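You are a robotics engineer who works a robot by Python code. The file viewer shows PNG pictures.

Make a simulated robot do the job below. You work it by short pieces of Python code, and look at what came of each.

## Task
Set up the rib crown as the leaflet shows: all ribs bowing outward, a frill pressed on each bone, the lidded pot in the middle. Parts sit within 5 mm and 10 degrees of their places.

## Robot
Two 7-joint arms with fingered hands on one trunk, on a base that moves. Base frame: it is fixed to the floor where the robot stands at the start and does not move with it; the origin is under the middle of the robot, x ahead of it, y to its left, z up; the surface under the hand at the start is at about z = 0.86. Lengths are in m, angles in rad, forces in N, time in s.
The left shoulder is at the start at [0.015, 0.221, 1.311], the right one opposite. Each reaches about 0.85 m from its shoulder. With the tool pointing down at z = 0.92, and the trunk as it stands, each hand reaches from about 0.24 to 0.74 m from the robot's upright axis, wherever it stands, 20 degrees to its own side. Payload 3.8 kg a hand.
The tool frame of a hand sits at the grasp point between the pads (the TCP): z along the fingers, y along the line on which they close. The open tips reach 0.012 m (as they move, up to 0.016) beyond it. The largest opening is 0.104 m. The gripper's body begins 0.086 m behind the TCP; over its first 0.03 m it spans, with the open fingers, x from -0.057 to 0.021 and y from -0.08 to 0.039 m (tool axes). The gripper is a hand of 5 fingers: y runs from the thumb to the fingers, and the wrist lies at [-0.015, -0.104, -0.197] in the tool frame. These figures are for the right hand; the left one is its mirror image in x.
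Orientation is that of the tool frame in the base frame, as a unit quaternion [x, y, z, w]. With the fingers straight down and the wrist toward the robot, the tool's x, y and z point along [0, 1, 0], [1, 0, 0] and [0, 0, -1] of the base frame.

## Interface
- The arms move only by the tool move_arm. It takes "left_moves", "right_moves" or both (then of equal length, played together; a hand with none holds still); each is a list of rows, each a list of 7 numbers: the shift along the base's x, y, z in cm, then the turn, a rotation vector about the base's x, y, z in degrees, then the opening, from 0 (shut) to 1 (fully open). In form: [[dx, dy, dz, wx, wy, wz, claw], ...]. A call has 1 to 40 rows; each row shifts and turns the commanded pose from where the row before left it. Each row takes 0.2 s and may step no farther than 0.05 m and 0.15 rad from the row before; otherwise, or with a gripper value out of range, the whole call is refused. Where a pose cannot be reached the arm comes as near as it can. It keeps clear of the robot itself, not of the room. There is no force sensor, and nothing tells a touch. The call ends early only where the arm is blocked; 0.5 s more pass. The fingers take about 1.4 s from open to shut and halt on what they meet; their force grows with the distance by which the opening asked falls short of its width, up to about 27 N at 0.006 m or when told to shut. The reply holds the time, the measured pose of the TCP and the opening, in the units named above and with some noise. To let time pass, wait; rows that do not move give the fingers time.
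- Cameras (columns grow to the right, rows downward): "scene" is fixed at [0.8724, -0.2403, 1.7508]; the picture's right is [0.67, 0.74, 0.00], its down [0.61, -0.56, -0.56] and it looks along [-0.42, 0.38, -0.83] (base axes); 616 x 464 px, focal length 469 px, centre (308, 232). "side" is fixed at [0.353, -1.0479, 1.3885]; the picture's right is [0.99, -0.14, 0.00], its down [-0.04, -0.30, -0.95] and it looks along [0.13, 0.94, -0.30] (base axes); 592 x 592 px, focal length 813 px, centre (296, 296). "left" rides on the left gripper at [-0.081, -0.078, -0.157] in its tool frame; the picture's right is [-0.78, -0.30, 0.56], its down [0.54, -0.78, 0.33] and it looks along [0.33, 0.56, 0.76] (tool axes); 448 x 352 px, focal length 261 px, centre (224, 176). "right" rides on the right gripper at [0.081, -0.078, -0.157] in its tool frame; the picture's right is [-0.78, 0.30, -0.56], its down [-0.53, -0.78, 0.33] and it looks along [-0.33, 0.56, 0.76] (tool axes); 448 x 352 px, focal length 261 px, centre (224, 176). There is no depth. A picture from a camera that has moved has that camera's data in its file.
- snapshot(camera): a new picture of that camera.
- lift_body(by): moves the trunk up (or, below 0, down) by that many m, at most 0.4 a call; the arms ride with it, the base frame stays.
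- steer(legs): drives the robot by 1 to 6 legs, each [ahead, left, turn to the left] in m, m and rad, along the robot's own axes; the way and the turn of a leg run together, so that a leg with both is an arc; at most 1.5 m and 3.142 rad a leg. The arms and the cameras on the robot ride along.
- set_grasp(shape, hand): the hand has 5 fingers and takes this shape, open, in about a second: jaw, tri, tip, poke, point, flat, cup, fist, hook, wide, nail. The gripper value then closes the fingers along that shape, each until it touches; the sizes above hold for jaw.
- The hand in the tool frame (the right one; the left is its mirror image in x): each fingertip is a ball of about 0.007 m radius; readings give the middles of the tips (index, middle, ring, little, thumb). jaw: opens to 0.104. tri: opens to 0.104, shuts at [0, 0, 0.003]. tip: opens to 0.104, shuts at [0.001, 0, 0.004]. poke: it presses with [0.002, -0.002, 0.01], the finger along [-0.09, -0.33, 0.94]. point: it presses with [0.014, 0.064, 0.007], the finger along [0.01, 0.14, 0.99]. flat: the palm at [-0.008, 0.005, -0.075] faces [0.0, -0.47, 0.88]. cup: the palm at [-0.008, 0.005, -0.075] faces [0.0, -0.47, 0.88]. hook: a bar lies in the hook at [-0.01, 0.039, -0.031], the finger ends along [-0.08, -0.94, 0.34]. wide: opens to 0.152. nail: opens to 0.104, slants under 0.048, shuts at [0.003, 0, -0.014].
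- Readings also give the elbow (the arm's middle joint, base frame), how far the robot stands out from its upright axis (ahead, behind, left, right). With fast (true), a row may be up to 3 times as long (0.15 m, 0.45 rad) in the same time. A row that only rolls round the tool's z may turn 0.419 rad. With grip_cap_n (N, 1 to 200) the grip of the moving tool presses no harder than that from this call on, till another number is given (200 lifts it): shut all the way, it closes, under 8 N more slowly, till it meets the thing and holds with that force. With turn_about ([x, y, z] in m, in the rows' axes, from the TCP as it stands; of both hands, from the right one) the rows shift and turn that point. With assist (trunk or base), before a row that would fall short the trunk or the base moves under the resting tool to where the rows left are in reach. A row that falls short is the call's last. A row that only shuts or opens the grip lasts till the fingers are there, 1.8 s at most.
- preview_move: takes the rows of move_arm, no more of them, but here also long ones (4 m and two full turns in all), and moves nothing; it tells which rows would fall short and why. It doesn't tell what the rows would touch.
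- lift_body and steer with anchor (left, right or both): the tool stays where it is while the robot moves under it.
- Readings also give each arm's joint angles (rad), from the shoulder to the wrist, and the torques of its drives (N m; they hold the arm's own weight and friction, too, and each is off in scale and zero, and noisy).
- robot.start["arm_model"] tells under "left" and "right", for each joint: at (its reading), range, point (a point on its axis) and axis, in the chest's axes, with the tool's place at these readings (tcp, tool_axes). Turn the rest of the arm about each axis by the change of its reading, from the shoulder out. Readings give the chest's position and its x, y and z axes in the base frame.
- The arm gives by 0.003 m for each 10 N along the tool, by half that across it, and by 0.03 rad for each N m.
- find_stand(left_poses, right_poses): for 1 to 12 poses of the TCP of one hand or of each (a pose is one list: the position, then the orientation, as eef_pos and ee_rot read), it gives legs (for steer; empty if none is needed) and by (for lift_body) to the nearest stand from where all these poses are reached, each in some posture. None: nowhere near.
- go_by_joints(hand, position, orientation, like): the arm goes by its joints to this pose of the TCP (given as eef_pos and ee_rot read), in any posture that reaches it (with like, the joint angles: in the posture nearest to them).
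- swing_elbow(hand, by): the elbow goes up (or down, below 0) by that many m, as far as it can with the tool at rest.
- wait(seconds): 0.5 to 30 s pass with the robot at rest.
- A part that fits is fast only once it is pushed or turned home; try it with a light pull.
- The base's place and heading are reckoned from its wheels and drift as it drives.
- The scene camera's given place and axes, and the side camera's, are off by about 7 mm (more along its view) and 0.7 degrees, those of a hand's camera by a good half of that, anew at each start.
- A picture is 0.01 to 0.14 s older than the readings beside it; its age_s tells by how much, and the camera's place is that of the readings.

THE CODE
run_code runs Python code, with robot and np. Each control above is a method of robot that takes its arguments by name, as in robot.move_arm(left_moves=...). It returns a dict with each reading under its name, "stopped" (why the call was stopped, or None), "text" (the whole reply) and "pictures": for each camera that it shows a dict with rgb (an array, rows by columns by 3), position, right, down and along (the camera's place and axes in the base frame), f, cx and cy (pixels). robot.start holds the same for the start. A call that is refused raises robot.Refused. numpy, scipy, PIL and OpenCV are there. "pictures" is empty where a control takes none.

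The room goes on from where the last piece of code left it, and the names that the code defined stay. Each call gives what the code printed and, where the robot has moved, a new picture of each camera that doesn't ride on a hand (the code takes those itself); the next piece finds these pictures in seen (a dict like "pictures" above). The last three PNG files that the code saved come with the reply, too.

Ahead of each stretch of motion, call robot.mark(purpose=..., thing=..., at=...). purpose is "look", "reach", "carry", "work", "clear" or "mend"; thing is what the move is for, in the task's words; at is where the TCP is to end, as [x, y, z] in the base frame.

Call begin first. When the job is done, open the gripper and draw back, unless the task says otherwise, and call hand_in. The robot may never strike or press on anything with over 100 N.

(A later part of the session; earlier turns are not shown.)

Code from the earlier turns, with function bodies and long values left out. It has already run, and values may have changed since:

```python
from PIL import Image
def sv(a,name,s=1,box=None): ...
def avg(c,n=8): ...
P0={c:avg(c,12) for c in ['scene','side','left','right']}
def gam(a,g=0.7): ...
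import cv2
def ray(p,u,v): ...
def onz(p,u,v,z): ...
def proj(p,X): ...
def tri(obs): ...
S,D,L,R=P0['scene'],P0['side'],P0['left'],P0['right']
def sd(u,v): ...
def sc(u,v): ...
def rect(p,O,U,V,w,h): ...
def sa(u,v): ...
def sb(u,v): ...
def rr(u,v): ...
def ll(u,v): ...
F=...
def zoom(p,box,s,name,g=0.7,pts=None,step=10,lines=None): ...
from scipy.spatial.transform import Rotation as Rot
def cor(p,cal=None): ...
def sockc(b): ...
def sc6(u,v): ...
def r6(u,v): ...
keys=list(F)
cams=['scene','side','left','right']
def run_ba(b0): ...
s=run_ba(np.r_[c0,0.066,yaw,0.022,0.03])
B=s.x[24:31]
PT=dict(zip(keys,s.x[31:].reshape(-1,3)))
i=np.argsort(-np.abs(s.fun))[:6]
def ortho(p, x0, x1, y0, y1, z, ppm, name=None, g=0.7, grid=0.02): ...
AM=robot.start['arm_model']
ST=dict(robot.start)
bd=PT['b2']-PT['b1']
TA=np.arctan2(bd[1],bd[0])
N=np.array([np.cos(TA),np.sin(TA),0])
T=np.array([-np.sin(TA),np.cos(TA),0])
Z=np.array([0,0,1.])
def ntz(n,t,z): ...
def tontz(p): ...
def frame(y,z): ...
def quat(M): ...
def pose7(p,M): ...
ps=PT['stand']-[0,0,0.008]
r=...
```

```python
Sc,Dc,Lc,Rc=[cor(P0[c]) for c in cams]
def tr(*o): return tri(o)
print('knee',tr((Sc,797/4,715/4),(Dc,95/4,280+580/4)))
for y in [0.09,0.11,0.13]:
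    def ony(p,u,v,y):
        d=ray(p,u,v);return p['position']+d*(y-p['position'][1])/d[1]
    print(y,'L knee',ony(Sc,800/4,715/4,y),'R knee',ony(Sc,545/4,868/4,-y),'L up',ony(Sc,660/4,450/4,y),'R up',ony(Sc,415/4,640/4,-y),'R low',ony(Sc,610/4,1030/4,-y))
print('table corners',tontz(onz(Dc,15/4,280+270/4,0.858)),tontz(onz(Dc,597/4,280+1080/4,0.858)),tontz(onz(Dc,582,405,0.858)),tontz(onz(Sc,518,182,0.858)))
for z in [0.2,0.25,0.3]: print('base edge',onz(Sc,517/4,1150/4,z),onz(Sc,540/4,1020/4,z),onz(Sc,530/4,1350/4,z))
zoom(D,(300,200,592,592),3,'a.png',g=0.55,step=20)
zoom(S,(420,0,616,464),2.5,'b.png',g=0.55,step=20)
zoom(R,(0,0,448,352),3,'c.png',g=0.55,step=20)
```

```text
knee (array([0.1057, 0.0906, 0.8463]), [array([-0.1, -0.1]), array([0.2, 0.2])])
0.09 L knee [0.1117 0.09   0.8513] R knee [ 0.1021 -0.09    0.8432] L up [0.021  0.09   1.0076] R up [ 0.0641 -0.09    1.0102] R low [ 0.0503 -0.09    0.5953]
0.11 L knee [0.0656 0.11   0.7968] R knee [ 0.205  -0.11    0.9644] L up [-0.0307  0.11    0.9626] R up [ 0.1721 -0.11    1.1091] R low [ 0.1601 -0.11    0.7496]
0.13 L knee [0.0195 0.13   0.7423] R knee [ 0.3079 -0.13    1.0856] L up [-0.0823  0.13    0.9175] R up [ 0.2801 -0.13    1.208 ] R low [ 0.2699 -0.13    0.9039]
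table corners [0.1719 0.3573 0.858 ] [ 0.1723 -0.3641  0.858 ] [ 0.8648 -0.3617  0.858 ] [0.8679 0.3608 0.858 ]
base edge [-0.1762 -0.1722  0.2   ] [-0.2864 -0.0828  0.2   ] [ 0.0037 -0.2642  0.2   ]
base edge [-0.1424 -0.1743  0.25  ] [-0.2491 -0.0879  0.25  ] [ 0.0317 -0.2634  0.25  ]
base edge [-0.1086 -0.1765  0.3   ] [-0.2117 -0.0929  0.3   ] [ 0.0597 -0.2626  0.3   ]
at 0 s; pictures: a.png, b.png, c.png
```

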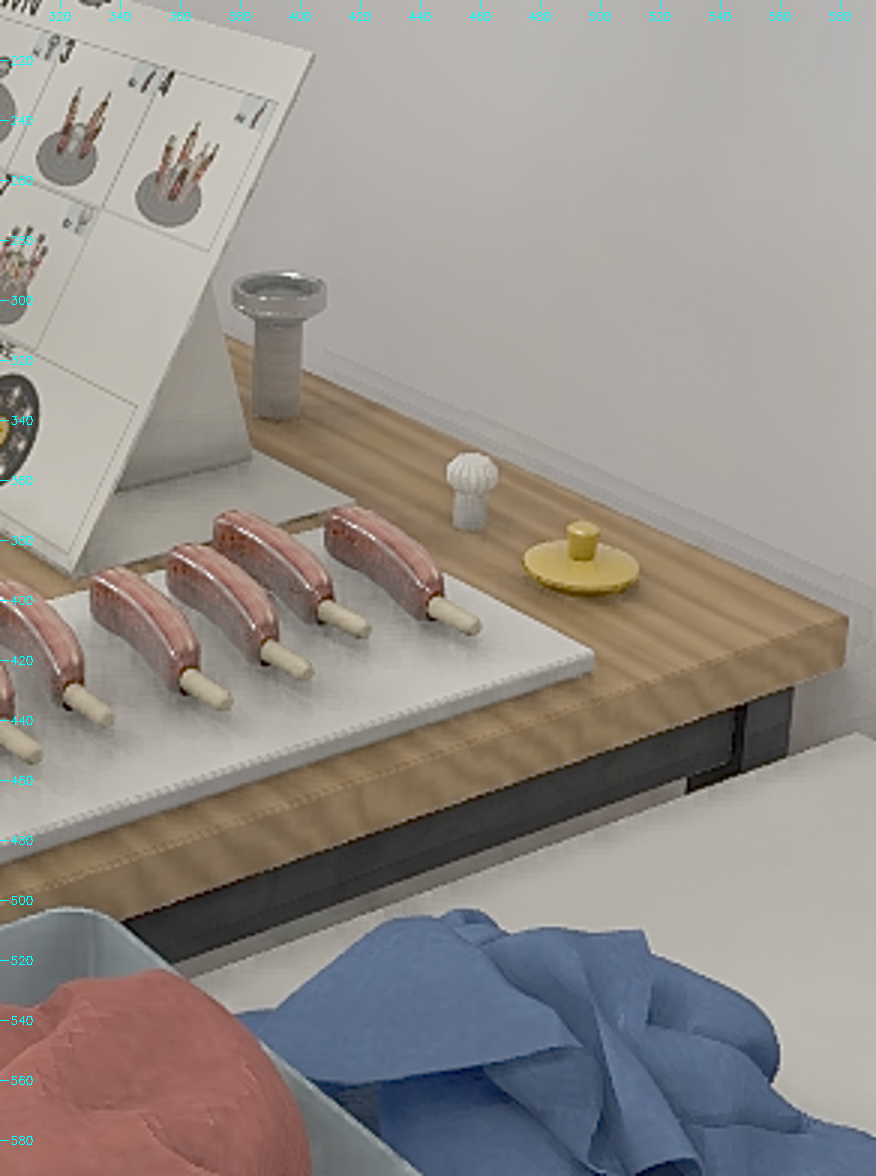

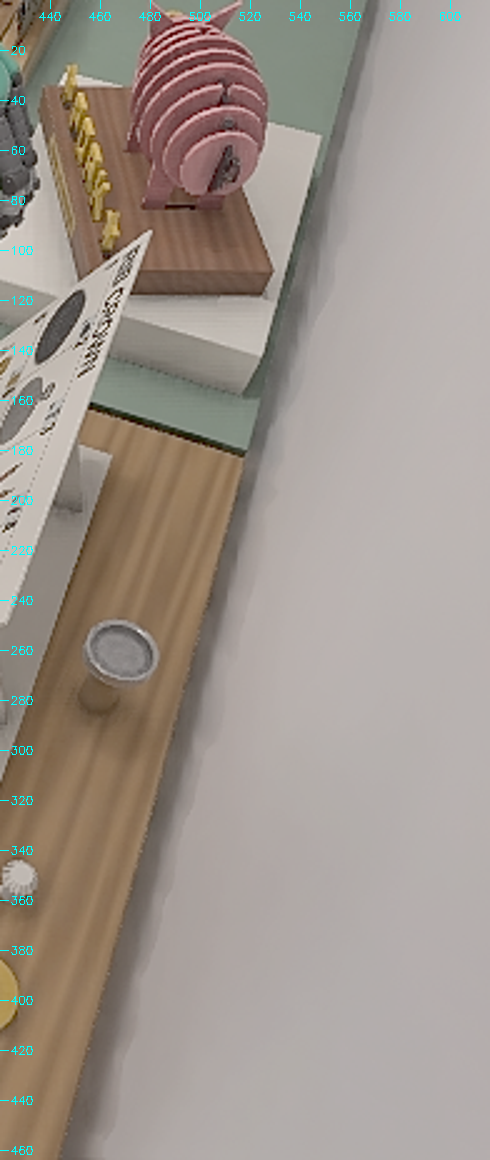

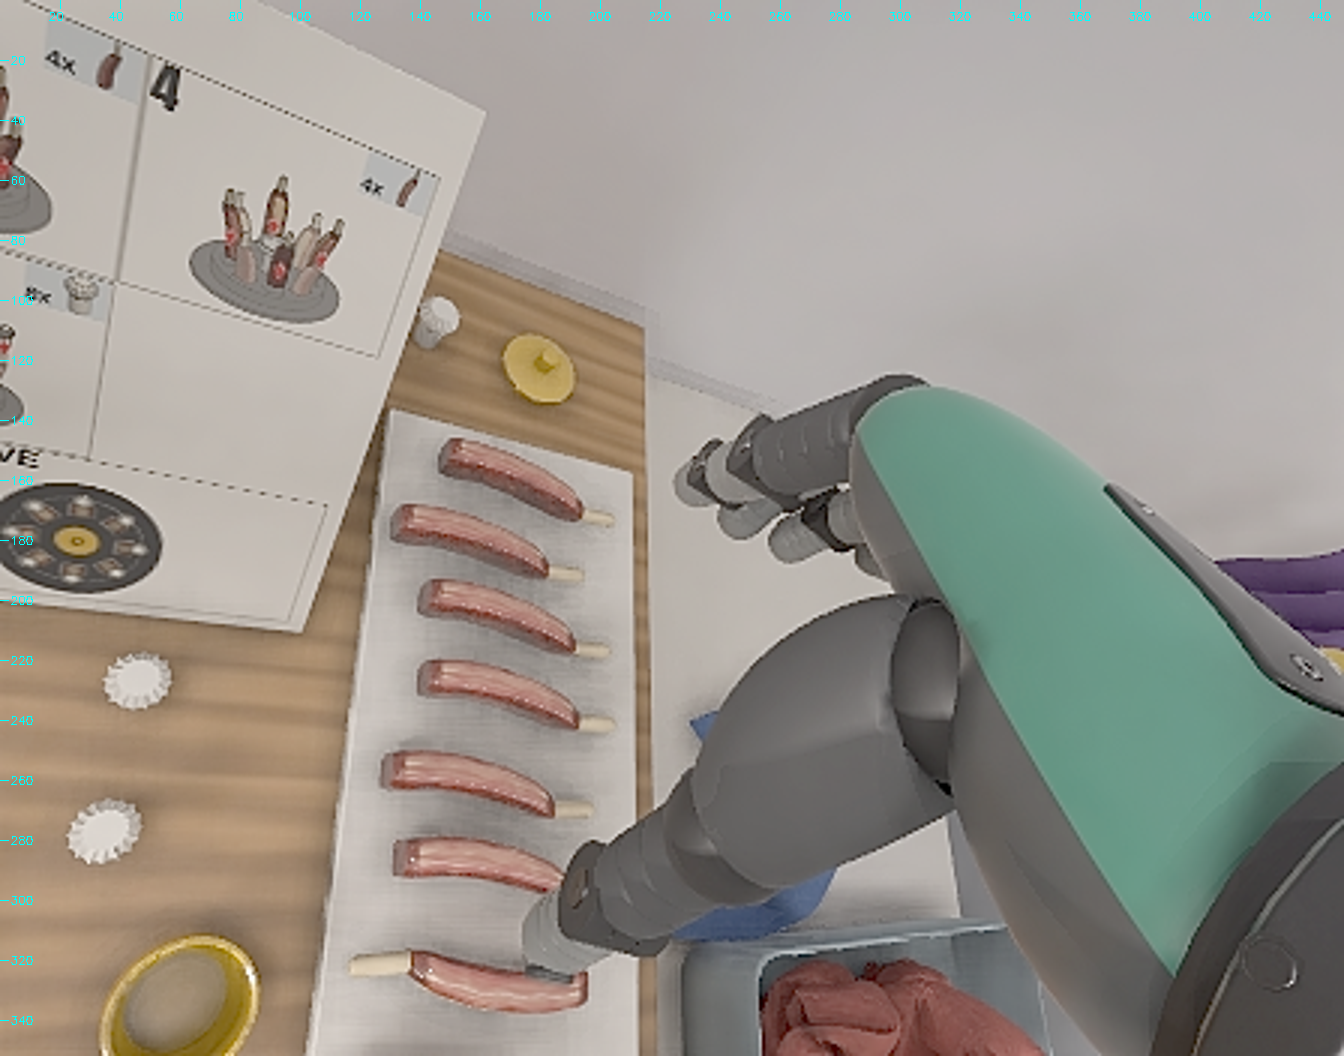

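```python
import time
lib=r'''
import numpy as np
from scipy.spatial.transform import Rotation as Rot
def rotm(a,t):
    x,y,z=a;c=np.cos(t);s=np.sin(t);C=1-c
    return np.array([[c+x*x*C,x*y*C-z*s,x*z*C+y*s],[y*x*C+z*s,c+y*y*C,y*z*C-x*s],[z*x*C-y*s,z*y*C+x*s,c+z*z*C]])
def logm(R):
    v=np.array([R[2,1]-R[1,2],R[0,2]-R[2,0],R[1,0]-R[0,1]])/2;s=np.linalg.norm(v);c=(np.trace(R)-1)/2
    if s<1e-6 and c<0: return Rot.from_matrix(R).as_rotvec()
    return v*(np.arctan2(s,c)/s if s>1e-9 else 1)
class Arm:
    def __init__(s,m):
        s.at=np.array(m['at']);s.rg=np.array(m['range']);s.pt=np.array(m['point']);s.ax=np.array(m['axis']);s.ax/=np.linalg.norm(s.ax,axis=1)[:,None]
        s.tcp=np.array(m['tcp']);U,_,V=np.linalg.svd(np.array(m['tool_axes']).T);s.R=U@V
    def fk(s,q,ch):
        p,R=ch;P=np.zeros((7,3));A=np.zeros((7,3))
        for i in range(7):
            P[i]=p+R@s.pt[i];A[i]=R@s.ax[i]
            R=R@rotm(s.ax[i],q[i]-s.at[i]);p=P[i]-R@s.pt[i]
        return p+R@s.tcp,R@s.R,P,A
    def ik(s,p,M,ch,q0,it=60,marg=0.03,qb=None,kb=0.0):
        q=np.array(q0,float);lo=s.rg[:,0]+marg;hi=s.rg[:,1]-marg
        for k in range(it):
            x,R,P,A=s.fk(q,ch);e=np.r_[p-x,0.3*logm(M@R.T)];n=np.linalg.norm(e)
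            if n<1e-4 and (qb is None or k>8): break
            J=np.vstack([np.cross(A,x-P).T,0.3*A.T])
            w=np.ones(7)
            for _ in range(3):
                Jw=J*w;Jp=Jw.T@np.linalg.inv(Jw@Jw.T+(1e-5+0.02*n*n)*np.eye(6));dq=Jp@e
                if qb is not None and k<8: dq+=w*((np.eye(7)-Jp@Jw)@(kb*(qb-q)))
                bad=((q<=lo+1e-9)&(dq<0))|((q>=hi-1e-9)&(dq>0))
                if not (bad&(w>0)).any(): break
                w[bad]=0
            m=np.abs(dq).max()
            if m>0.4: dq*=0.4/m
            q=np.clip(q+dq,lo,hi)
        return q,n
'''
open('kin.py','w').write(lib);exec(lib)
ARM={h:Arm(AM[h]) for h in ['left','right']}
def chest_of(st): 
    U,_,V=np.linalg.svd(np.array(st['chest axes']).T);return np.array(st['chest position']),U@V
def chest_at(x,y,h,dz=0):
    Rz=rotm([0,0,1],h);return np.array([x,y,0])+Rz@np.array([-0.0255,0,1.3106+dz]),Rz@rotm([0,1,0],0.0165)
def tool(st,h): return np.array(st[h+'_eef_pos']),Rot.from_quat(st[h+'_ee_rot']).as_matrix()
for h in ARM:
    x,Rm,Pj,A=ARM[h].fk(ST[h+'_joint angles'],chest_of(ST));print(h,x,ST[h+'_eef_pos'],Pj[3],ST[h+'_elbow'],np.linalg.norm(Pj[3]-Pj[1]),np.linalg.norm(Pj[5]-Pj[3]),(Pj[5]-x)@Rm,(Pj[6]-x)@Rm,A[6]@Rm)
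def handcaps(w=0.104,shape='jaw',side='right'):
    o=w/2+0.007;k=(o-0.007)/0.052
    C=[]
    C+=[((0,-o,0.002),(0.002,-0.018-0.036*k,-0.018),0.008),((0.002,-0.018-0.036*k,-0.018),(0.004,-0.028-0.018*k,-0.05),0.010),((0.004,-0.028-0.018*k,-0.055),(0.003,-0.032,-0.085),0.017)]
    mcp=[(0.012,0.022,-0.068),(-0.009,0.028,-0.066),(-0.029,0.026,-0.066),(-0.047,0.02,-0.068)]
    tipx=[(0.006,0.003),(-0.011,0.004),(-0.028,0),(-0.043,-0.016)]
    na={'jaw':4,'tri':2,'tip':1}[shape]
    for i in range(4):
        m=np.array(mcp[i]);x,z=tipx[i]
        if i<na:
            pip=np.array([(m[0]+x)/2,0.028+0.034*k-(0.008 if i in(0,3) else 0),z-0.028-0.006*k])
            C+=[(m,pip,0.0095),(pip,(x,o,z),0.008)]
        else:
            pip=np.array([(m[0]+x)/2,0.012,-0.022 if i<3 else -0.032])
            C+=[(m,pip,0.0095),(pip,(x,-0.018,-0.04 if i<3 else -0.048),0.008)]
        C+=[(m+[0,-0.006,-0.006],(-0.015+(m[0]+0.017)*0.5,-0.045,-0.112),0.014)]
    C+=[((-0.015,-0.062,-0.112),(-0.015,-0.09,-0.15),0.036),((-0.015,-0.09,-0.15),(-0.015,-0.104,-0.197),0.03),((0.085,-0.085,-0.166),(0.085,-0.085,-0.166),0.022),((0.085,-0.085,-0.166),(0.0,-0.09,-0.16),0.008)]
    sx=np.array([1 if side=='right' else -1,1,1])
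    return [(np.array(a)*sx,np.array(b)*sx,r) for a,b,r in C]
def armcaps(h,q,ch,w=0.104,shape='jaw'):
    x,M,Pj,A=ARM[h].fk(q,ch)
    C=[(Pj[1],Pj[2],0.06),(Pj[2],Pj[3],0.04),(Pj[3]-A[3]*0.02,Pj[3]+A[3]*0.02,0.056),(Pj[3],Pj[4],0.032),(Pj[4],Pj[5],0.024),(Pj[5]-A[5]*0.045,Pj[5]+A[5]*0.045,0.026)]
    return C+[(x+M@a,x+M@b,r) for a,b,r in handcaps(w,shape,h)]
def spheres(C,step=0.7):
    o=[]
    for a,b,r in C:
        n=int(np.linalg.norm(b-a)/(r*step))+2
        o+=[np.r_[a+(b-a)*t,r] for t in np.linspace(0,1,n)]
    return np.array(o)
def drawsph(p,Sp,box,s,name,g=0.6):
    im=zoom(p,box,s,None,g,step=20)
    for sp in Sp:
        d=(sp[:3]-p['position'])@p['along']
        if d<0.04: continue
        q=(proj(p,sp[:3])-box[:2])*s
        if np.abs(q).max()<1e4: cv2.circle(im,(int(q[0]),int(q[1])),int(sp[3]*p['f']/d*s),(255,255,0),1,cv2.LINE_AA)
    Image.fromarray(im).save(name)
Sp=spheres(armcaps('right',ST['right_joint angles'],chest_of(ST)),1.5)
drawsph(Dc,Sp,(0,0,360,260),4,'a.png');drawsph(Sc,Sp,(0,0,340,240),4,'b.png');drawsph(Rc,Sp[:-12],(0,0,448,352),3,'c.png')
r=robot.preview_move(right_moves=[[5,0,-5,0,0,10,1],[25,0,-5,0,0,10,1]]);print(r)
```

```text
left [0.4302 0.3753 1.1927] [0.4306, 0.376, 1.1921] [0.0726 0.4887 1.2035] [0.0754, 0.4887, 1.2075] 0.29358877687040724 0.32935210652443003 [ 0.015  -0.1045 -0.1972] [ 0.015  -0.0714 -0.1533] [ 0.     -0.6018 -0.7986]
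right [0.495  0.0444 1.1903] [0.4958, 0.0446, 1.1922] [ 0.3016 -0.2618  1.2631] [0.3009, -0.2613, 1.2634] 0.2934588371896665 0.32932989722570377 [-0.015  -0.1044 -0.1972] [-0.015  -0.0713 -0.1533] [0.     0.6018 0.7986]
{'stopped': None, 'text': 'right hand would fall short: row 2 (row 2: the arm is stretched; short by 0.105 m and 0.07 rad; no clear posture reaches the last pose from here; it does with the base 0.2 m ahead and 0.0 to the left; with assist the robot looks for a place from which the rows are in reach)\nright fingertips at the last pose, as now bent (base frame): [[0.847, 0.07, 1.088], [0.854, 0.054, 1.087], [0.86, 0.038, 1.091], [0.863, 0.023, 1.11], [0.739, 0.024, 1.089]]', 'right hand would fall short': 'row 2 (row 2: the arm is stretched; short by 0.105 m and 0.07 rad; no clear posture reaches the last pose from here; it does with the base 0.2 m ahead and 0.0 to the left; with assist the robot looks for a place from which the rows are in reach)', 'right fingertips at the last pose, as now bent (base frame)': [[0.847, 0.07, 1.088], [0.854, 0.054, 1.087], [0.86, 0.038, 1.091], [0.863, 0.023, 1.11], [0.739, 0.024, 1.089]], 'pictures': {}}
at 0 s; pictures: scene, side, a.png, b.png, c.png
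```

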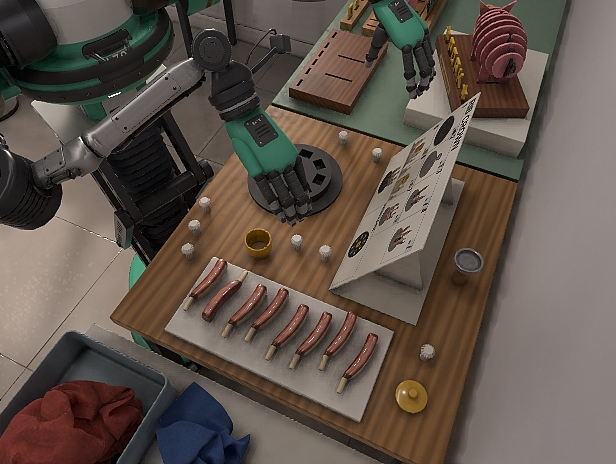

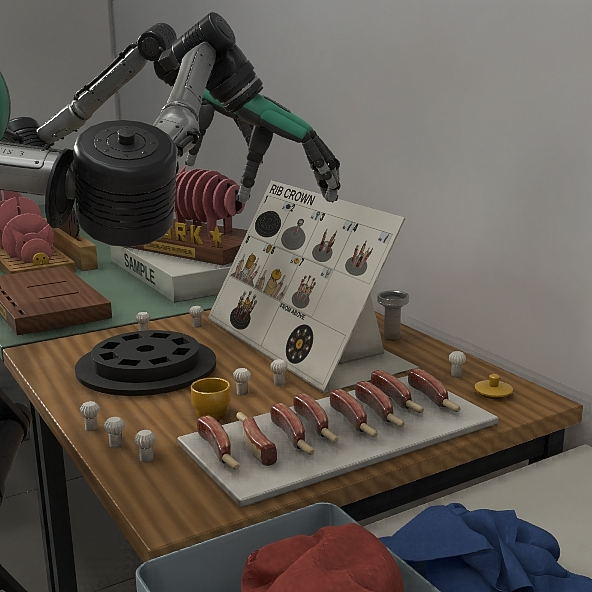

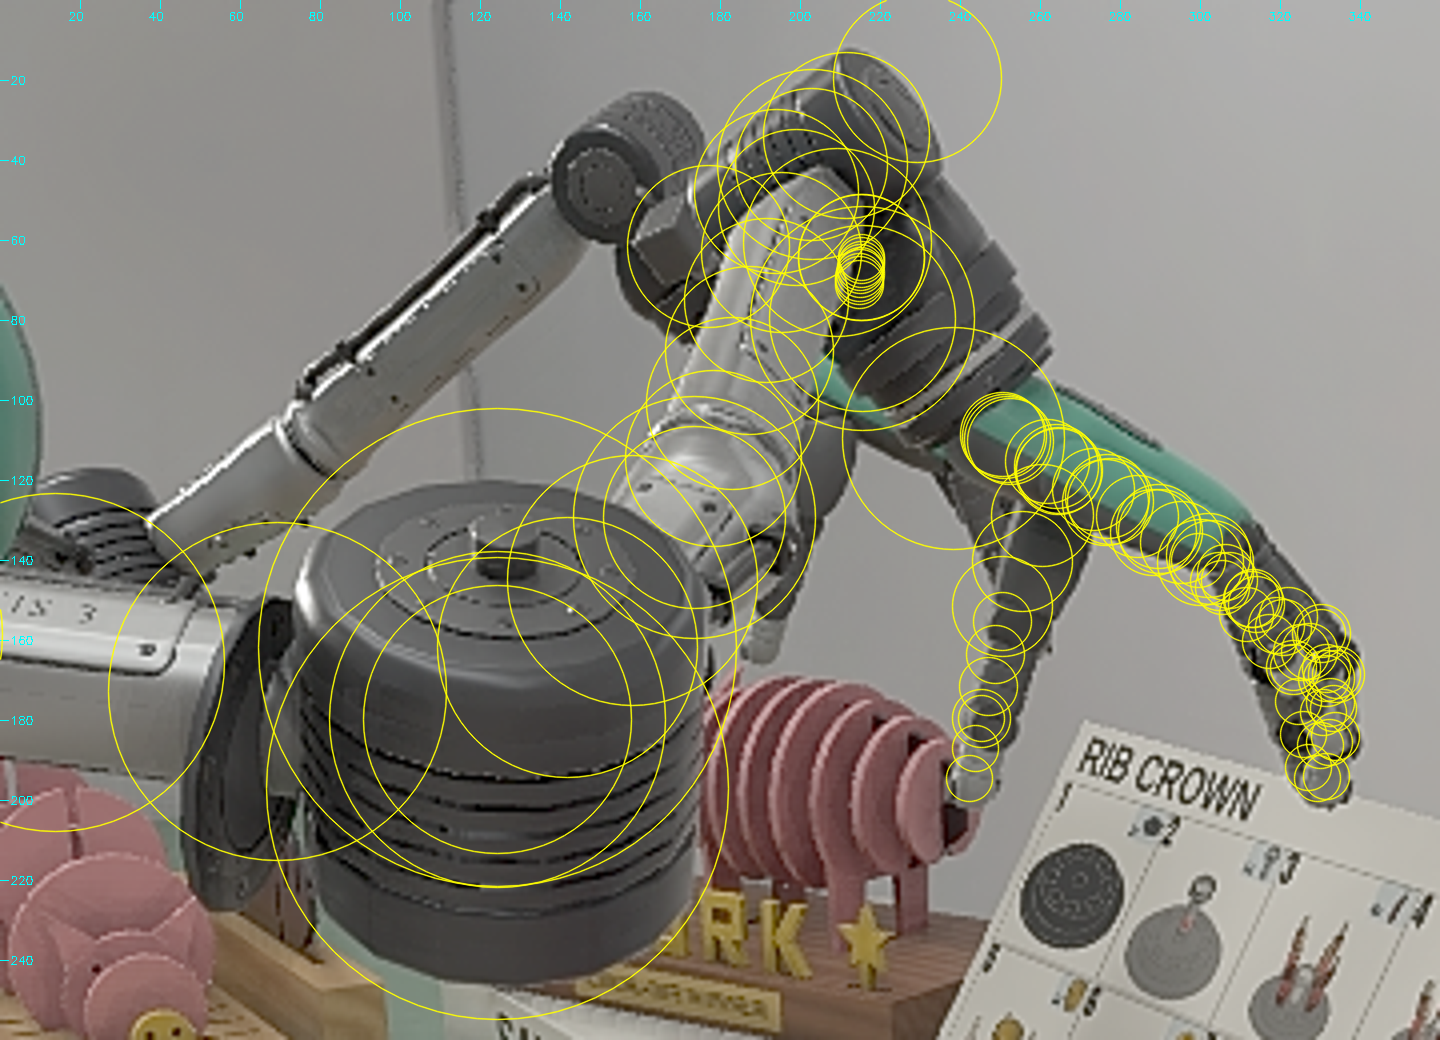

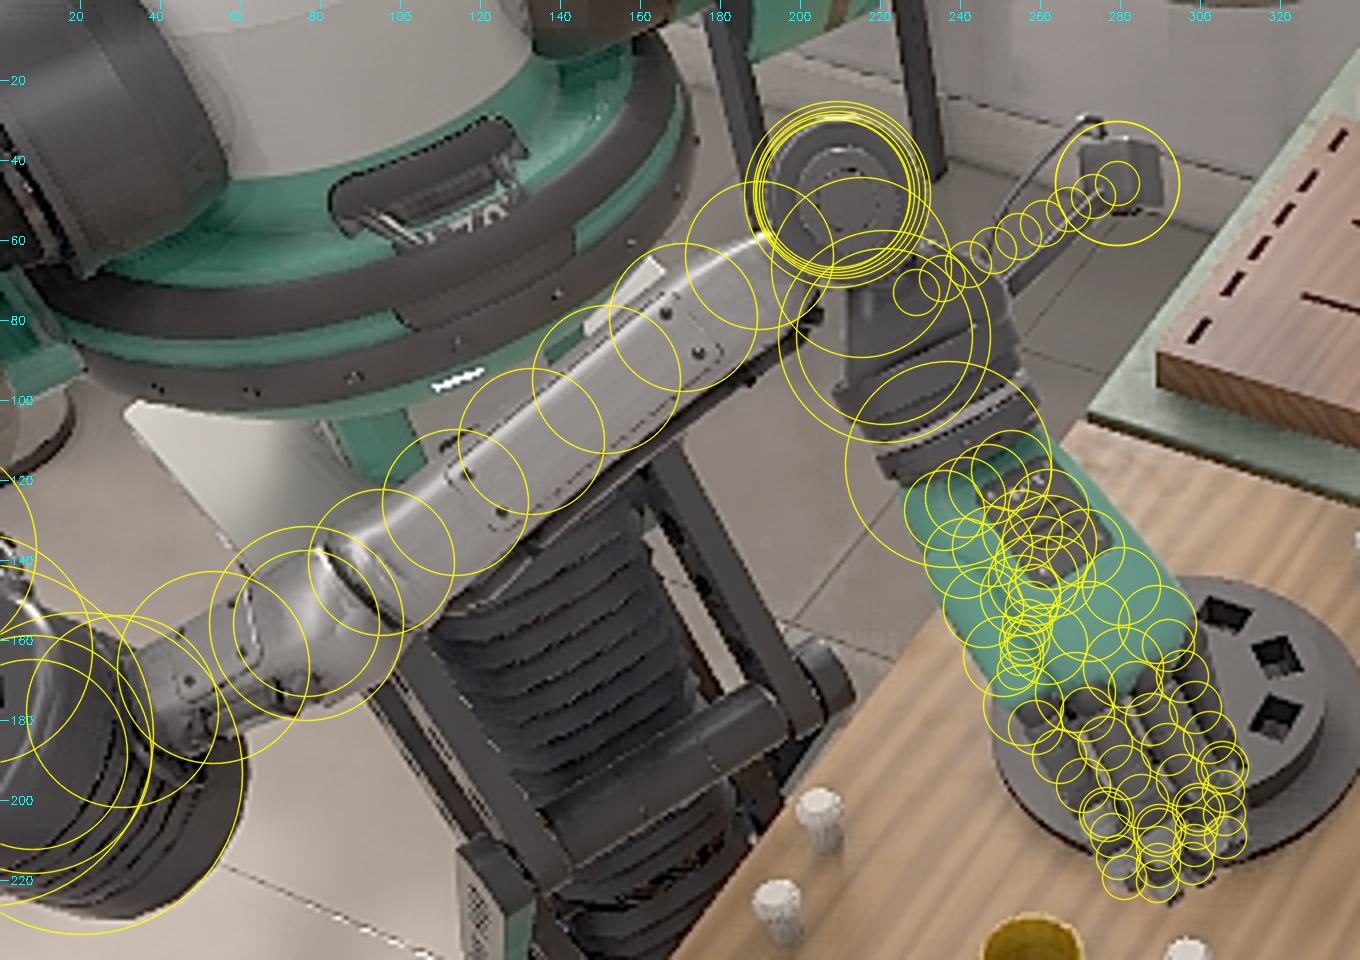

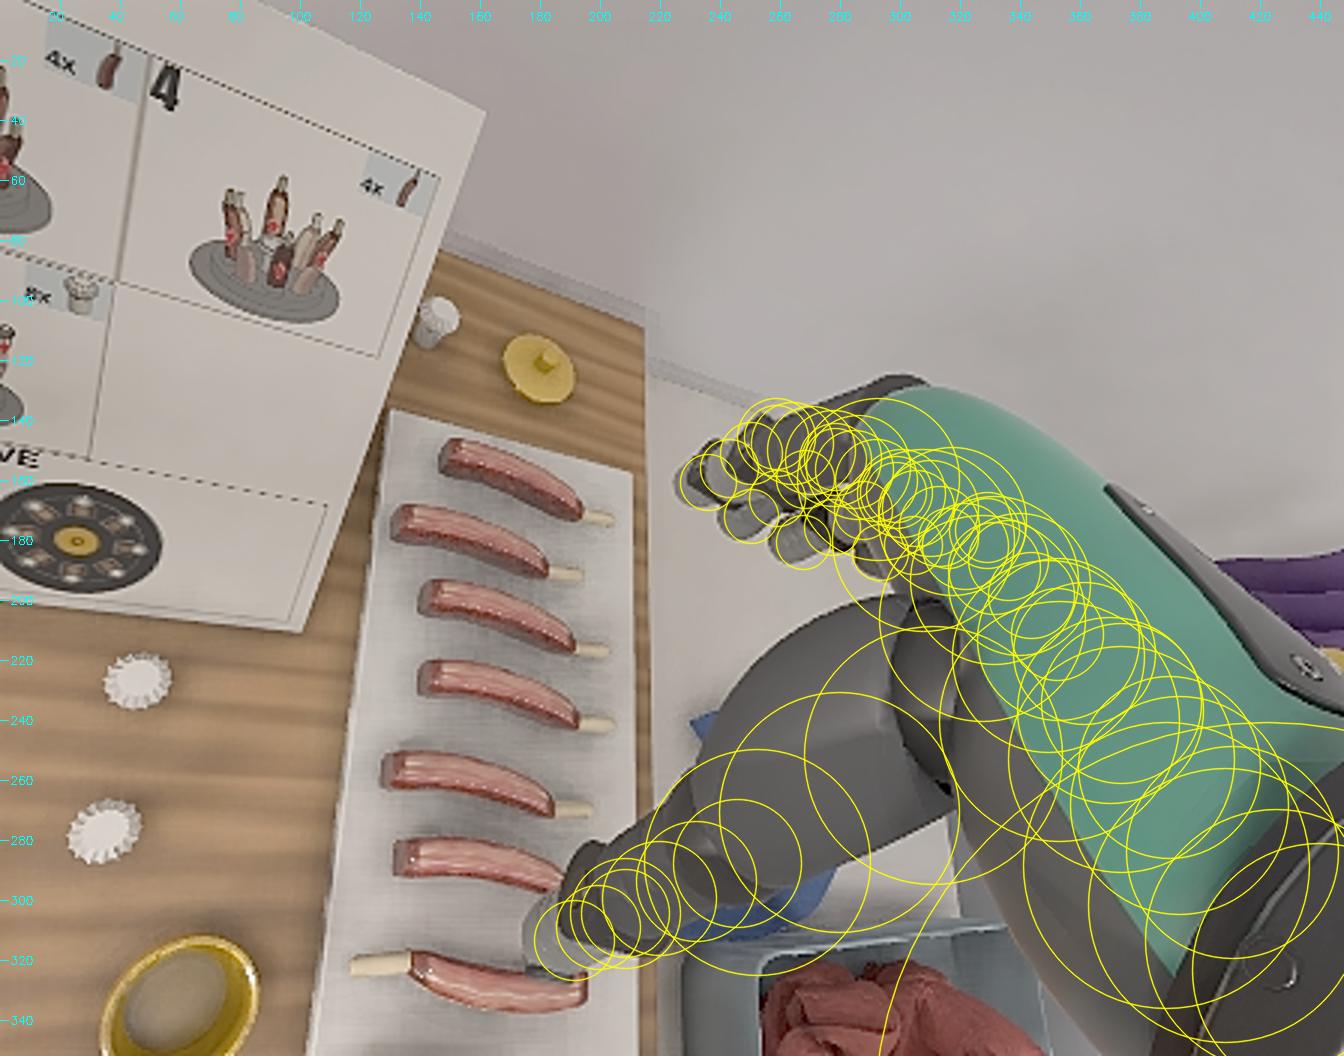

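```python
from functools import lru_cache
def handcaps(w=0.104,shape='jaw',side='right'):
    o=w/2+0.007;k=(o-0.007)/0.052
    C=[]
    C+=[((0,-o,0.002),(0.002,-0.016-0.038*k,-0.018),0.008),((0.002,-0.016-0.038*k,-0.018),(0.004,-0.024-0.018*k,-0.045),0.010),((0.004,-0.024-0.016*k,-0.052),(0.003,-0.026,-0.08),0.016)]
    mcp=[(0.012,0.020,-0.078),(-0.009,0.026,-0.076),(-0.029,0.024,-0.075),(-0.047,0.018,-0.075)]
    tipx=[(0.006,0.003),(-0.011,0.004),(-0.028,0),(-0.043,-0.016)]
    na={'jaw':4,'tri':2,'tip':1}[shape]
    for i in range(4):
        m=np.array(mcp[i]);x,z=tipx[i]
        if i<na:
            pip=np.array([(m[0]+x)/2,0.028+0.032*k-(0.008 if i in(0,3) else 0),z-0.032-0.008*k])
            C+=[(m,pip,0.0095),(pip,(x,o,z),0.008)]
        else:
            pip=np.array([(m[0]+x)/2,0.012,-0.024 if i<3 else -0.034])
            C+=[(m,pip,0.0095),(pip,(x,-0.018,-0.04 if i<3 else -0.048),0.008)]
        C+=[(m+[0,-0.004,-0.004],(-0.015+(m[0]+0.017)*0.5,-0.04,-0.115),0.015)]
    C+=[((-0.015,-0.06,-0.138),(-0.015,-0.075,-0.158),0.037),((-0.015,-0.08,-0.165),(-0.015,-0.104,-0.197),0.03),((0.085,-0.085,-0.166),(0.085,-0.085,-0.166),0.024),((0.085,-0.085,-0.166),(0.0,-0.075,-0.16),0.009)]
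    sx=np.array([1 if side=='right' else -1,1,1])
    return [(np.array(a)*sx,np.array(b)*sx,r) for a,b,r in C]
@lru_cache(None)
def hsph(w,shape,side): return spheres(handcaps(w,shape,side),1.0)
def handS(h,p,M,w,shape):
    s=hsph(round(w,3),shape,h).copy();s[:,:3]=p+s[:,:3]@M.T;return s
def seg(a,b,r,n): 
    t=np.linspace(0,1,n)[:,None];return np.c_[a+(b-a)*t,np.full(n,r)]
def armS(h,q,ch):
    x,M,Pj,A=ARM[h].fk(q,ch)
    return np.vstack([seg(Pj[2],Pj[3],0.04,6),seg(Pj[3]-A[3]*0.02,Pj[3]+A[3]*0.02,0.058,3),seg(Pj[3],Pj[4],0.032,4),seg(Pj[4],Pj[5],0.024,10),seg(Pj[5]-A[5]*0.04,Pj[5]+A[5]*0.04,0.027,5)])
NT=np.stack([N,T,Z],1)
def sdbox(p,lo,hi):
    d=np.maximum(np.array(lo)-p,p-np.array(hi));return np.linalg.norm(np.maximum(d,0),axis=-1)+np.minimum(d.max(-1),0)
def sdcyl(p,c,r,z0,z1):
    d=np.stack([np.linalg.norm(p[...,:2]-np.array(c[:2]),axis=-1)-r,np.maximum(z0-p[...,2],p[...,2]-z1)],-1)
    return np.linalg.norm(np.maximum(d,0),axis=-1)+np.minimum(d.max(-1),0)
la=np.array([0.709-0.558,0,1.121-0.86]);ll_=np.linalg.norm(la);la/=ll_;lb_=np.array([la[2],0,-la[0]])
def env(Sx,detail=False):
    p=Sx[:,:3]@NT;r=Sx[:,3]
    q=p-[0.558,0,0.86];ql=np.stack([q@la,q[:,1],q@lb_],1)
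    d={'table':sdbox(p,[0.172,-0.364,0.78],[0.867,1.2,0.858]),'wall':0.88-p[:,0],'leaflet':sdbox(ql,[0,-0.119,-0.002],[ll_,0.304,0.006]),
       'prop':np.maximum(sdbox(p,[0.6,-0.05,0.86],[0.74,0.24,1.04]),-(ql[:,2])),'pig':sdbox(p,[0.5,0.42,0.86],[0.85,0.8,1.13]),'kit':sdbox(p,[0.17,0.39,0.86],[0.42,0.9,0.93]),
       'bench':sdbox(p,[0.1,-1.2,0.5],[0.88,-0.39,0.84])}
    d={k:(v-r).min() for k,v in d.items()}
    return d if detail else min(d.values())
def body(Sx,ch):
    p=(Sx[:,:3]-ch[0])@ch[1]
    return min((sdcyl(p,[0.0,0],0.15,-0.2,0.5)-Sx[:,3]).min(),(sdcyl(p,[0.02,0],0.13,-0.7,-0.2)-Sx[:,3]).min())
def swivel_seeds(h,p,M,ch,n=10,rng=np.random.default_rng(0)):
    A=ARM[h];out=[]
    for i in range(n):
        q0=rng.uniform(A.rg[:,0],A.rg[:,1]);q0[:4]=[rng.uniform(0,1.6),rng.uniform(0,1.5),rng.uniform(-1.3,1.3),rng.uniform(.5,2)]
        q,e=A.ik(p,M,ch,q0,it=40)
        if e<5e-4: out.append(q)
    return out
def stance(h,n=0,t=0,dz=0):
    p=ntz(n,t,0);return chest_at(p[0],p[1],TA+np.radians(h),dz)
def wrist(h,p,M): return p+M@np.array([-0.015 if h=='right' else 0.015,-0.1044,-0.1972])
def gframe(yaw,tx=0,ty=0):
    # yaw of tool y from N (deg); ty: tilt about tool y ; tx: tilt about tool x
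    y=rotm(Z,np.radians(yaw))@N
    return frame(y,-Z)@rotm([0,1,0],np.radians(ty))@rotm([1,0,0],np.radians(tx))
res=[]
pg=PT['stand']-[0,0,0.009]
for yaw in range(-15,100,15):
  for ty in [-30,-15,0,15,30,45]:
    M=gframe(yaw,0,ty);hs=handS('right',pg,M,0.072,'tri');c=env(hs);w=wrist('right',pg,M)
    if c>0.012:
        print(yaw,ty,round(c,3),tontz(w),[round(np.linalg.norm(w-(ch[0]+ch[1]@[0.04,-0.221,0])),3) for ch in [stance(45,-.025),stance(60,-.025),stance(75,-.01),stance(90,0),stance(90,0,0,-.15),stance(90,0.01,-0.04,-.15)]])
```

```text
at 0 s; pictures: none, as the robot has not moved
```

```python
for yaw in range(0,100,30):
  for ty in [-45,-20,0,20,45]:
    M=gframe(yaw,0,ty);hs=handS('right',pg,M,0.072,'tri');c=env(hs,True);w=wrist('right',pg,M)
    print(yaw,ty,{k:round(float(v),3) for k,v in c.items() if v<0.03},tontz(w))
print('prop foot',tri([(Sc,150+1088/4,110+718/4),(Dc,170+857/4,330+92/4)]),tontz(tri([(Sc,150+1088/4,110+718/4),(Dc,170+857/4,330+92/4)])[0]))
def ont(p,u,v,t):
    d=ray(p,u,v);return tontz(p['position']+d*(t-p['position']@T)/(d@T))
print(ont(Dc,200+850/5,170+620/5,-0.03),ont(Sc,150+1075/4,110+570/4,-0.03))
print('sheet',tontz(onz(Sc,150+1258/4,110+286/4,0.858)),tontz(onz(Sc,150+1210/4,110+378/4,0.858)))
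# bench back edge
print('bench corner',tontz(tri([(Dc,300+855/3,200+732/3),(Rc,648/3,375/3)])[0]),tri([(Dc,300+855/3,200+732/3),(Rc,648/3,375/3)])[1])
for z in [0.7,0.72,0.74,0.76]: print(z,tontz(onz(Dc,300+855/3,200+732/3,z)),tontz(onz(Sc,378/4,1295/4,z)),tontz(onz(Rc,700/3,392/3,z)))
for t in [0.6,0.8,1.0,1.2,1.5]: print('seam',ont(Dc,112,20,t))
```

```text
0 -45 {'wall': 0.019, 'leaflet': -0.026, 'prop': -0.047} [0.6973 0.1544 1.0808]
0 -20 {'wall': 0.019, 'leaflet': -0.028, 'prop': -0.011} [0.6973 0.0789 1.1212]
0 0 {'wall': 0.019, 'leaflet': -0.031, 'prop': -0.008} [0.6973 0.0105 1.1279]
0 20 {'wall': 0.019, 'leaflet': -0.027, 'prop': -0.022} [ 0.6973 -0.056   1.1109]
0 45 {'wall': 0.019, 'leaflet': -0.017, 'prop': -0.004} [ 0.6973 -0.1245  1.0595]
30 -45 {'wall': 0.028, 'leaflet': -0.03, 'prop': -0.038} [0.6469 0.0849 1.0808]
30 -20 {'wall': 0.026, 'leaflet': -0.03, 'prop': -0.011} [0.6846 0.0196 1.1212]
30 0 {'wall': 0.02, 'leaflet': -0.019, 'prop': -0.004} [ 0.7188 -0.0396  1.1279]
30 20 {'wall': 0.015, 'leaflet': -0.021, 'prop': 0.007} [ 0.7521 -0.0973  1.1109]
30 45 {'wall': 0.007, 'leaflet': 0.02, 'prop': 0.016} [ 0.7863 -0.1566  1.0595]
60 -45 {'leaflet': -0.037, 'prop': -0.043} [ 0.6379 -0.0004  1.0808]
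60 -20 {'leaflet': -0.027, 'prop': -0.011} [ 0.7033 -0.0382  1.1212]
60 0 {'wall': 0.016, 'leaflet': -0.018, 'prop': 0.016} [ 0.7625 -0.0724  1.1279]
60 20 {'wall': -0.005, 'leaflet': 0.001} [ 0.8201 -0.1056  1.1109]
60 45 {'wall': -0.03} [ 0.8795 -0.1399  1.0595]
90 -45 {'leaflet': -0.031, 'prop': -0.038} [ 0.6729 -0.0789  1.0808]
90 -20 {'leaflet': -0.02, 'prop': -0.004} [ 0.7484 -0.0789  1.1212]
90 0 {'wall': 0.016, 'leaflet': -0.011} [ 0.8167 -0.0789  1.1279]
90 20 {'wall': -0.033} [ 0.8833 -0.0789  1.1109]
90 45 {'wall': -0.102} [ 0.9518 -0.0789  1.0595]
prop foot (array([0.6937, 0.2566, 0.8589]), [array([0.2, 0.4]), array([-0.5, -0.2])]) [ 0.739  -0.0325  0.8589]
[ 0.7082 -0.03    0.9723] [ 0.7053 -0.03    0.9824]
sheet [0.7461 0.3059 0.858 ] [0.7378 0.2218 0.858 ]
bench corner [ 0.8519 -0.3876  0.8105] [array([ 1.9, -1.7]), array([-0.8,  1.1])]
0.7 [ 1.0214 -0.2537  0.7   ] [ 0.0586 -0.3561  0.7   ] [ 0.945  -0.5349  0.7   ]
0.72 [ 0.9895 -0.2783  0.72  ] [ 0.0711 -0.36    0.72  ] [ 0.9292 -0.5198  0.72  ]
0.74 [ 0.9576 -0.3029  0.74  ] [ 0.0835 -0.3638  0.74  ] [ 0.9134 -0.5047  0.74  ]
0.76 [ 0.9257 -0.3276  0.76  ] [ 0.0959 -0.3677  0.76  ] [ 0.8975 -0.4896  0.76  ]
seam [0.503  0.6    1.4287]
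seam [0.5713 0.8    1.4332]
seam [0.6396 1.     1.4377]
seam [0.7079 1.2    1.4422]
seam [0.8104 1.5    1.449 ]
at 0 s; pictures: none, as the robot has not moved
```

```python
zoom(S,(130,0,360,110),6,'a.png',g=0.6,step=20)
zoom(L,(0,0,448,352),3,'b.png',g=0.6,step=20)
ps_=[robot.snapshot(camera='right') for i in range(4)]
print([p['pictures']['right']['position'] for p in ps_],[p['pictures']['right']['along'] for p in ps_],ps_[0].keys(),np.abs(ps_[0]['pictures']['right']['rgb'].astype(int)-ps_[1]['pictures']['right']['rgb']).mean())
for u,v in [(200,35),(240,45),(300,60)]: print(tontz(onz(Sc,u,v,0)))
```

```text
[array([0.4176, 0.1256, 1.3473]), array([0.4176, 0.1256, 1.3473]), array([0.4176, 0.1256, 1.3473]), array([0.4176, 0.1256, 1.3473])] [array([ 0.555 , -0.3333, -0.7622]), array([ 0.555 , -0.3333, -0.7622]), array([ 0.555 , -0.3333, -0.7622]), array([ 0.555 , -0.3333, -0.7622])] dict_keys(['stopped', 'text', 'taken', 'pictures']) 8.486120975378787
[-1.0546  1.638   0.    ]
[-0.7709  1.6525  0.    ]
[-0.3659  1.6733  0.    ]
at 0 s; pictures: a.png, b.png
```

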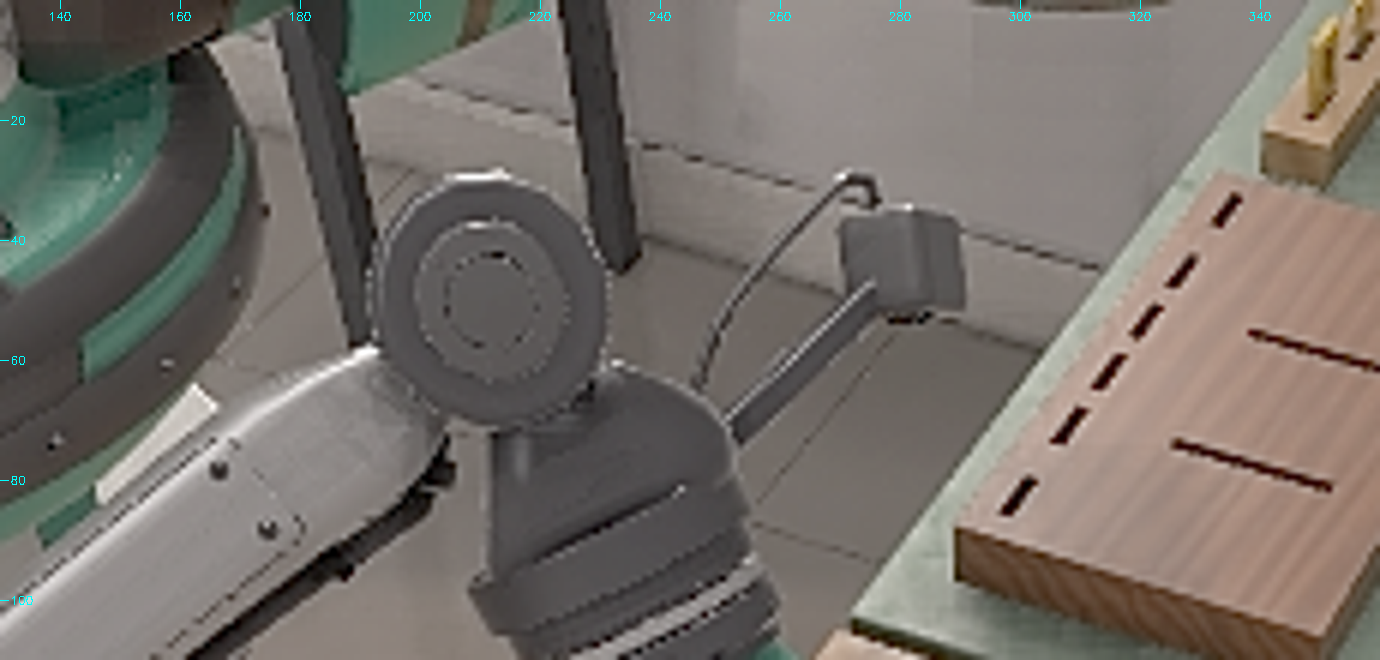

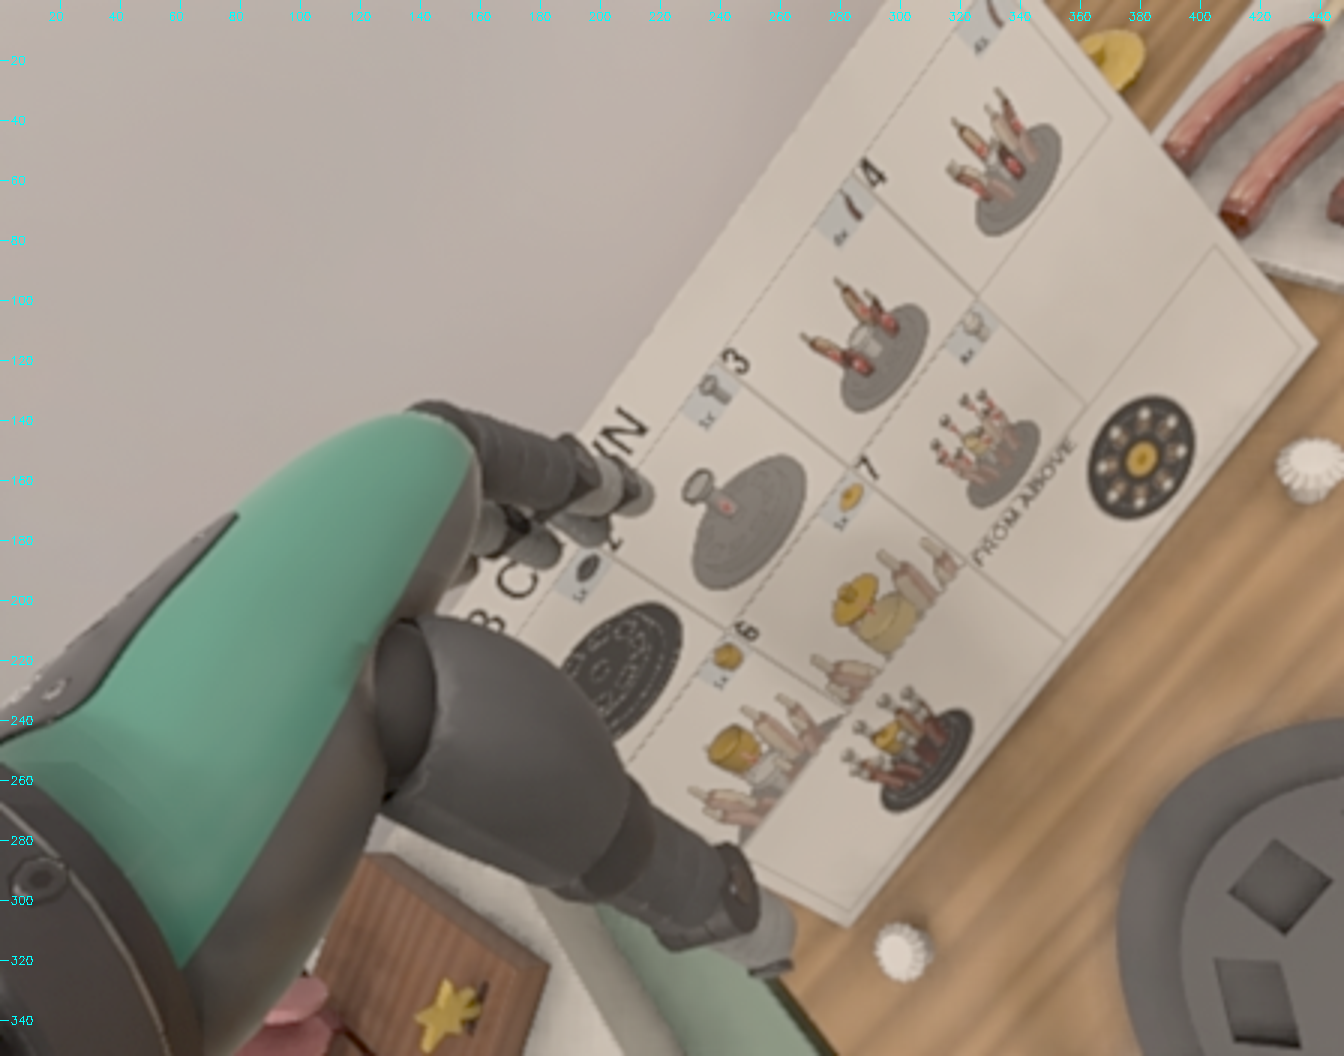

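```python
pg=PT['stand']-[0,0,0.007]
STN=[(60,-.025,0,0),(75,-.01,0,0),(90,0,0,0),(90,0,0,-.1),(90,0,0,-.2),(90,0.01,-0.04,-.2)]
for shape in ['tip']:
 for yaw in range(5,60,10):
  for ty in [30,40,50,60,70]:
    M=gframe(yaw,0,ty);hs=handS('right',pg,M,0.070,shape);c=env(hs,True);w=wrist('right',pg,M)
    if min(c.values())>0.004: print(shape,yaw,ty,{k:round(float(v),3) for k,v in c.items() if v<0.035},tontz(w),[float(round(np.linalg.norm(w-(ch[0]+ch[1]@[0.04,-0.221,0])),3)) for ch in [stance(*s_) for s_ in STN]])
print('left')
for yaw in range(-60,130,15):
  for ty in [-45,-30,-15,0,15,30,45,60]:
   for tx in [-12,0,12]:
    M=gframe(yaw,tx,ty);hs=handS('left',pg,M,0.070,'tip');c=env(hs,True);w=wrist('left',pg,M)
    if min(c.values())>0.008: print(yaw,ty,tx,{k:round(float(v),3) for k,v in c.items() if v<0.035},tontz(w),[float(round(np.linalg.norm(w-(ch[0]+ch[1]@[0.04,0.221,0])),3)) for ch in [stance(-45,-.025),stance(-75,-0.01),stance(-90,0,0,0)]])
```

```text
tip 5 70 {'table': 0.035, 'wall': 0.025, 'leaflet': 0.012, 'prop': 0.012} [ 0.7143 -0.1733  0.9861] [0.635, 0.616, 0.619, 0.573, 0.542, 0.52]
tip 15 60 {'wall': 0.022, 'leaflet': 0.018, 'prop': 0.013} [ 0.747  -0.1737  1.0183] [0.648, 0.627, 0.63, 0.591, 0.566, 0.545]
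tip 15 70 {'table': 0.035, 'wall': 0.021, 'leaflet': 0.033, 'prop': 0.013} [ 0.7502 -0.1854  0.9861] [0.667, 0.648, 0.652, 0.608, 0.579, 0.557]
tip 25 40 {'wall': 0.014, 'leaflet': 0.004, 'prop': 0.015} [ 0.7655 -0.1439  1.0741] [0.639, 0.614, 0.614, 0.583, 0.568, 0.549]
tip 25 50 {'wall': 0.012, 'leaflet': 0.019, 'prop': 0.015} [ 0.775  -0.1642  1.048 ] [0.659, 0.637, 0.638, 0.604, 0.585, 0.565]
tip 25 60 {'wall': 0.01, 'prop': 0.015} [ 0.7824 -0.1801  1.0183] [0.68, 0.659, 0.662, 0.624, 0.601, 0.58]
tip 25 70 {'table': 0.035, 'wall': 0.01, 'prop': 0.015} [ 0.7876 -0.1912  0.9861] [0.7, 0.681, 0.684, 0.643, 0.615, 0.594]
left
-15 -45 12 {'wall': 0.01, 'leaflet': 0.034, 'prop': 0.015} [0.7847 0.1982 1.0739] [0.687, 0.643, 0.647]
-15 -30 12 {'wall': 0.013, 'leaflet': 0.023, 'prop': 0.015} [0.7738 0.1576 1.1111] [0.663, 0.611, 0.612]
-15 -15 12 {'wall': 0.016, 'leaflet': 0.009, 'prop': 0.014} [0.7608 0.109  1.1361] [0.644, 0.584, 0.58]
0 60 12 {'wall': 0.021, 'prop': 0.012} [ 0.7406 -0.1528  1.053 ] [0.717, 0.624, 0.596]
15 15 12 {'wall': 0.019, 'leaflet': 0.017, 'prop': 0.014} [ 0.7533 -0.0299  1.1439] [0.658, 0.575, 0.558]
15 30 12 {'wall': 0.017, 'leaflet': 0.024, 'prop': 0.015} [ 0.7671 -0.0814  1.1261] [0.691, 0.602, 0.58]
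15 45 12 {'wall': 0.015, 'prop': 0.015} [ 0.7792 -0.1266  1.0951] [0.726, 0.634, 0.609]
15 60 0 {'wall': 0.02, 'prop': 0.013} [ 0.7431 -0.1592  1.0443] [0.725, 0.631, 0.603]
15 60 12 {'wall': 0.011, 'prop': 0.015} [ 0.7888 -0.1625  1.053 ] [0.762, 0.668, 0.641]
30 15 12 {'wall': 0.019, 'leaflet': 0.031, 'prop': 0.019} [ 0.7693 -0.0406  1.1439] [0.676, 0.592, 0.573]
30 30 12 {'wall': 0.011, 'prop': 0.019} [ 0.7959 -0.0867  1.1261] [0.718, 0.63, 0.608]
30 45 0 {'wall': 0.016, 'prop': 0.017} [ 0.7757 -0.1382  1.0828] [0.731, 0.639, 0.612]
30 60 -12 {'wall': 0.019, 'prop': 0.014} [ 0.7481 -0.1679  1.0313] [0.738, 0.644, 0.616]
30 60 0 {'wall': 0.011, 'prop': 0.016} [ 0.7929 -0.1681  1.0443] [0.77, 0.677, 0.649]
45 0 12 {'wall': 0.029, 'leaflet': 0.011, 'prop': 0.013} [ 0.7479 -0.0071  1.1473] [0.646, 0.567, 0.551]
45 15 0 {'wall': 0.026, 'leaflet': 0.011, 'prop': 0.008} [ 0.7537 -0.0741  1.1271] [0.676, 0.588, 0.566]
45 45 -12 {'wall': 0.017, 'prop': 0.02} [ 0.7786 -0.1537  1.0644] [0.746, 0.652, 0.625]
45 60 -12 {'wall': 0.009, 'prop': 0.018} [ 0.8    -0.1752  1.0313] [0.784, 0.69, 0.662]
at 0 s; pictures: none, as the robot has not moved
```

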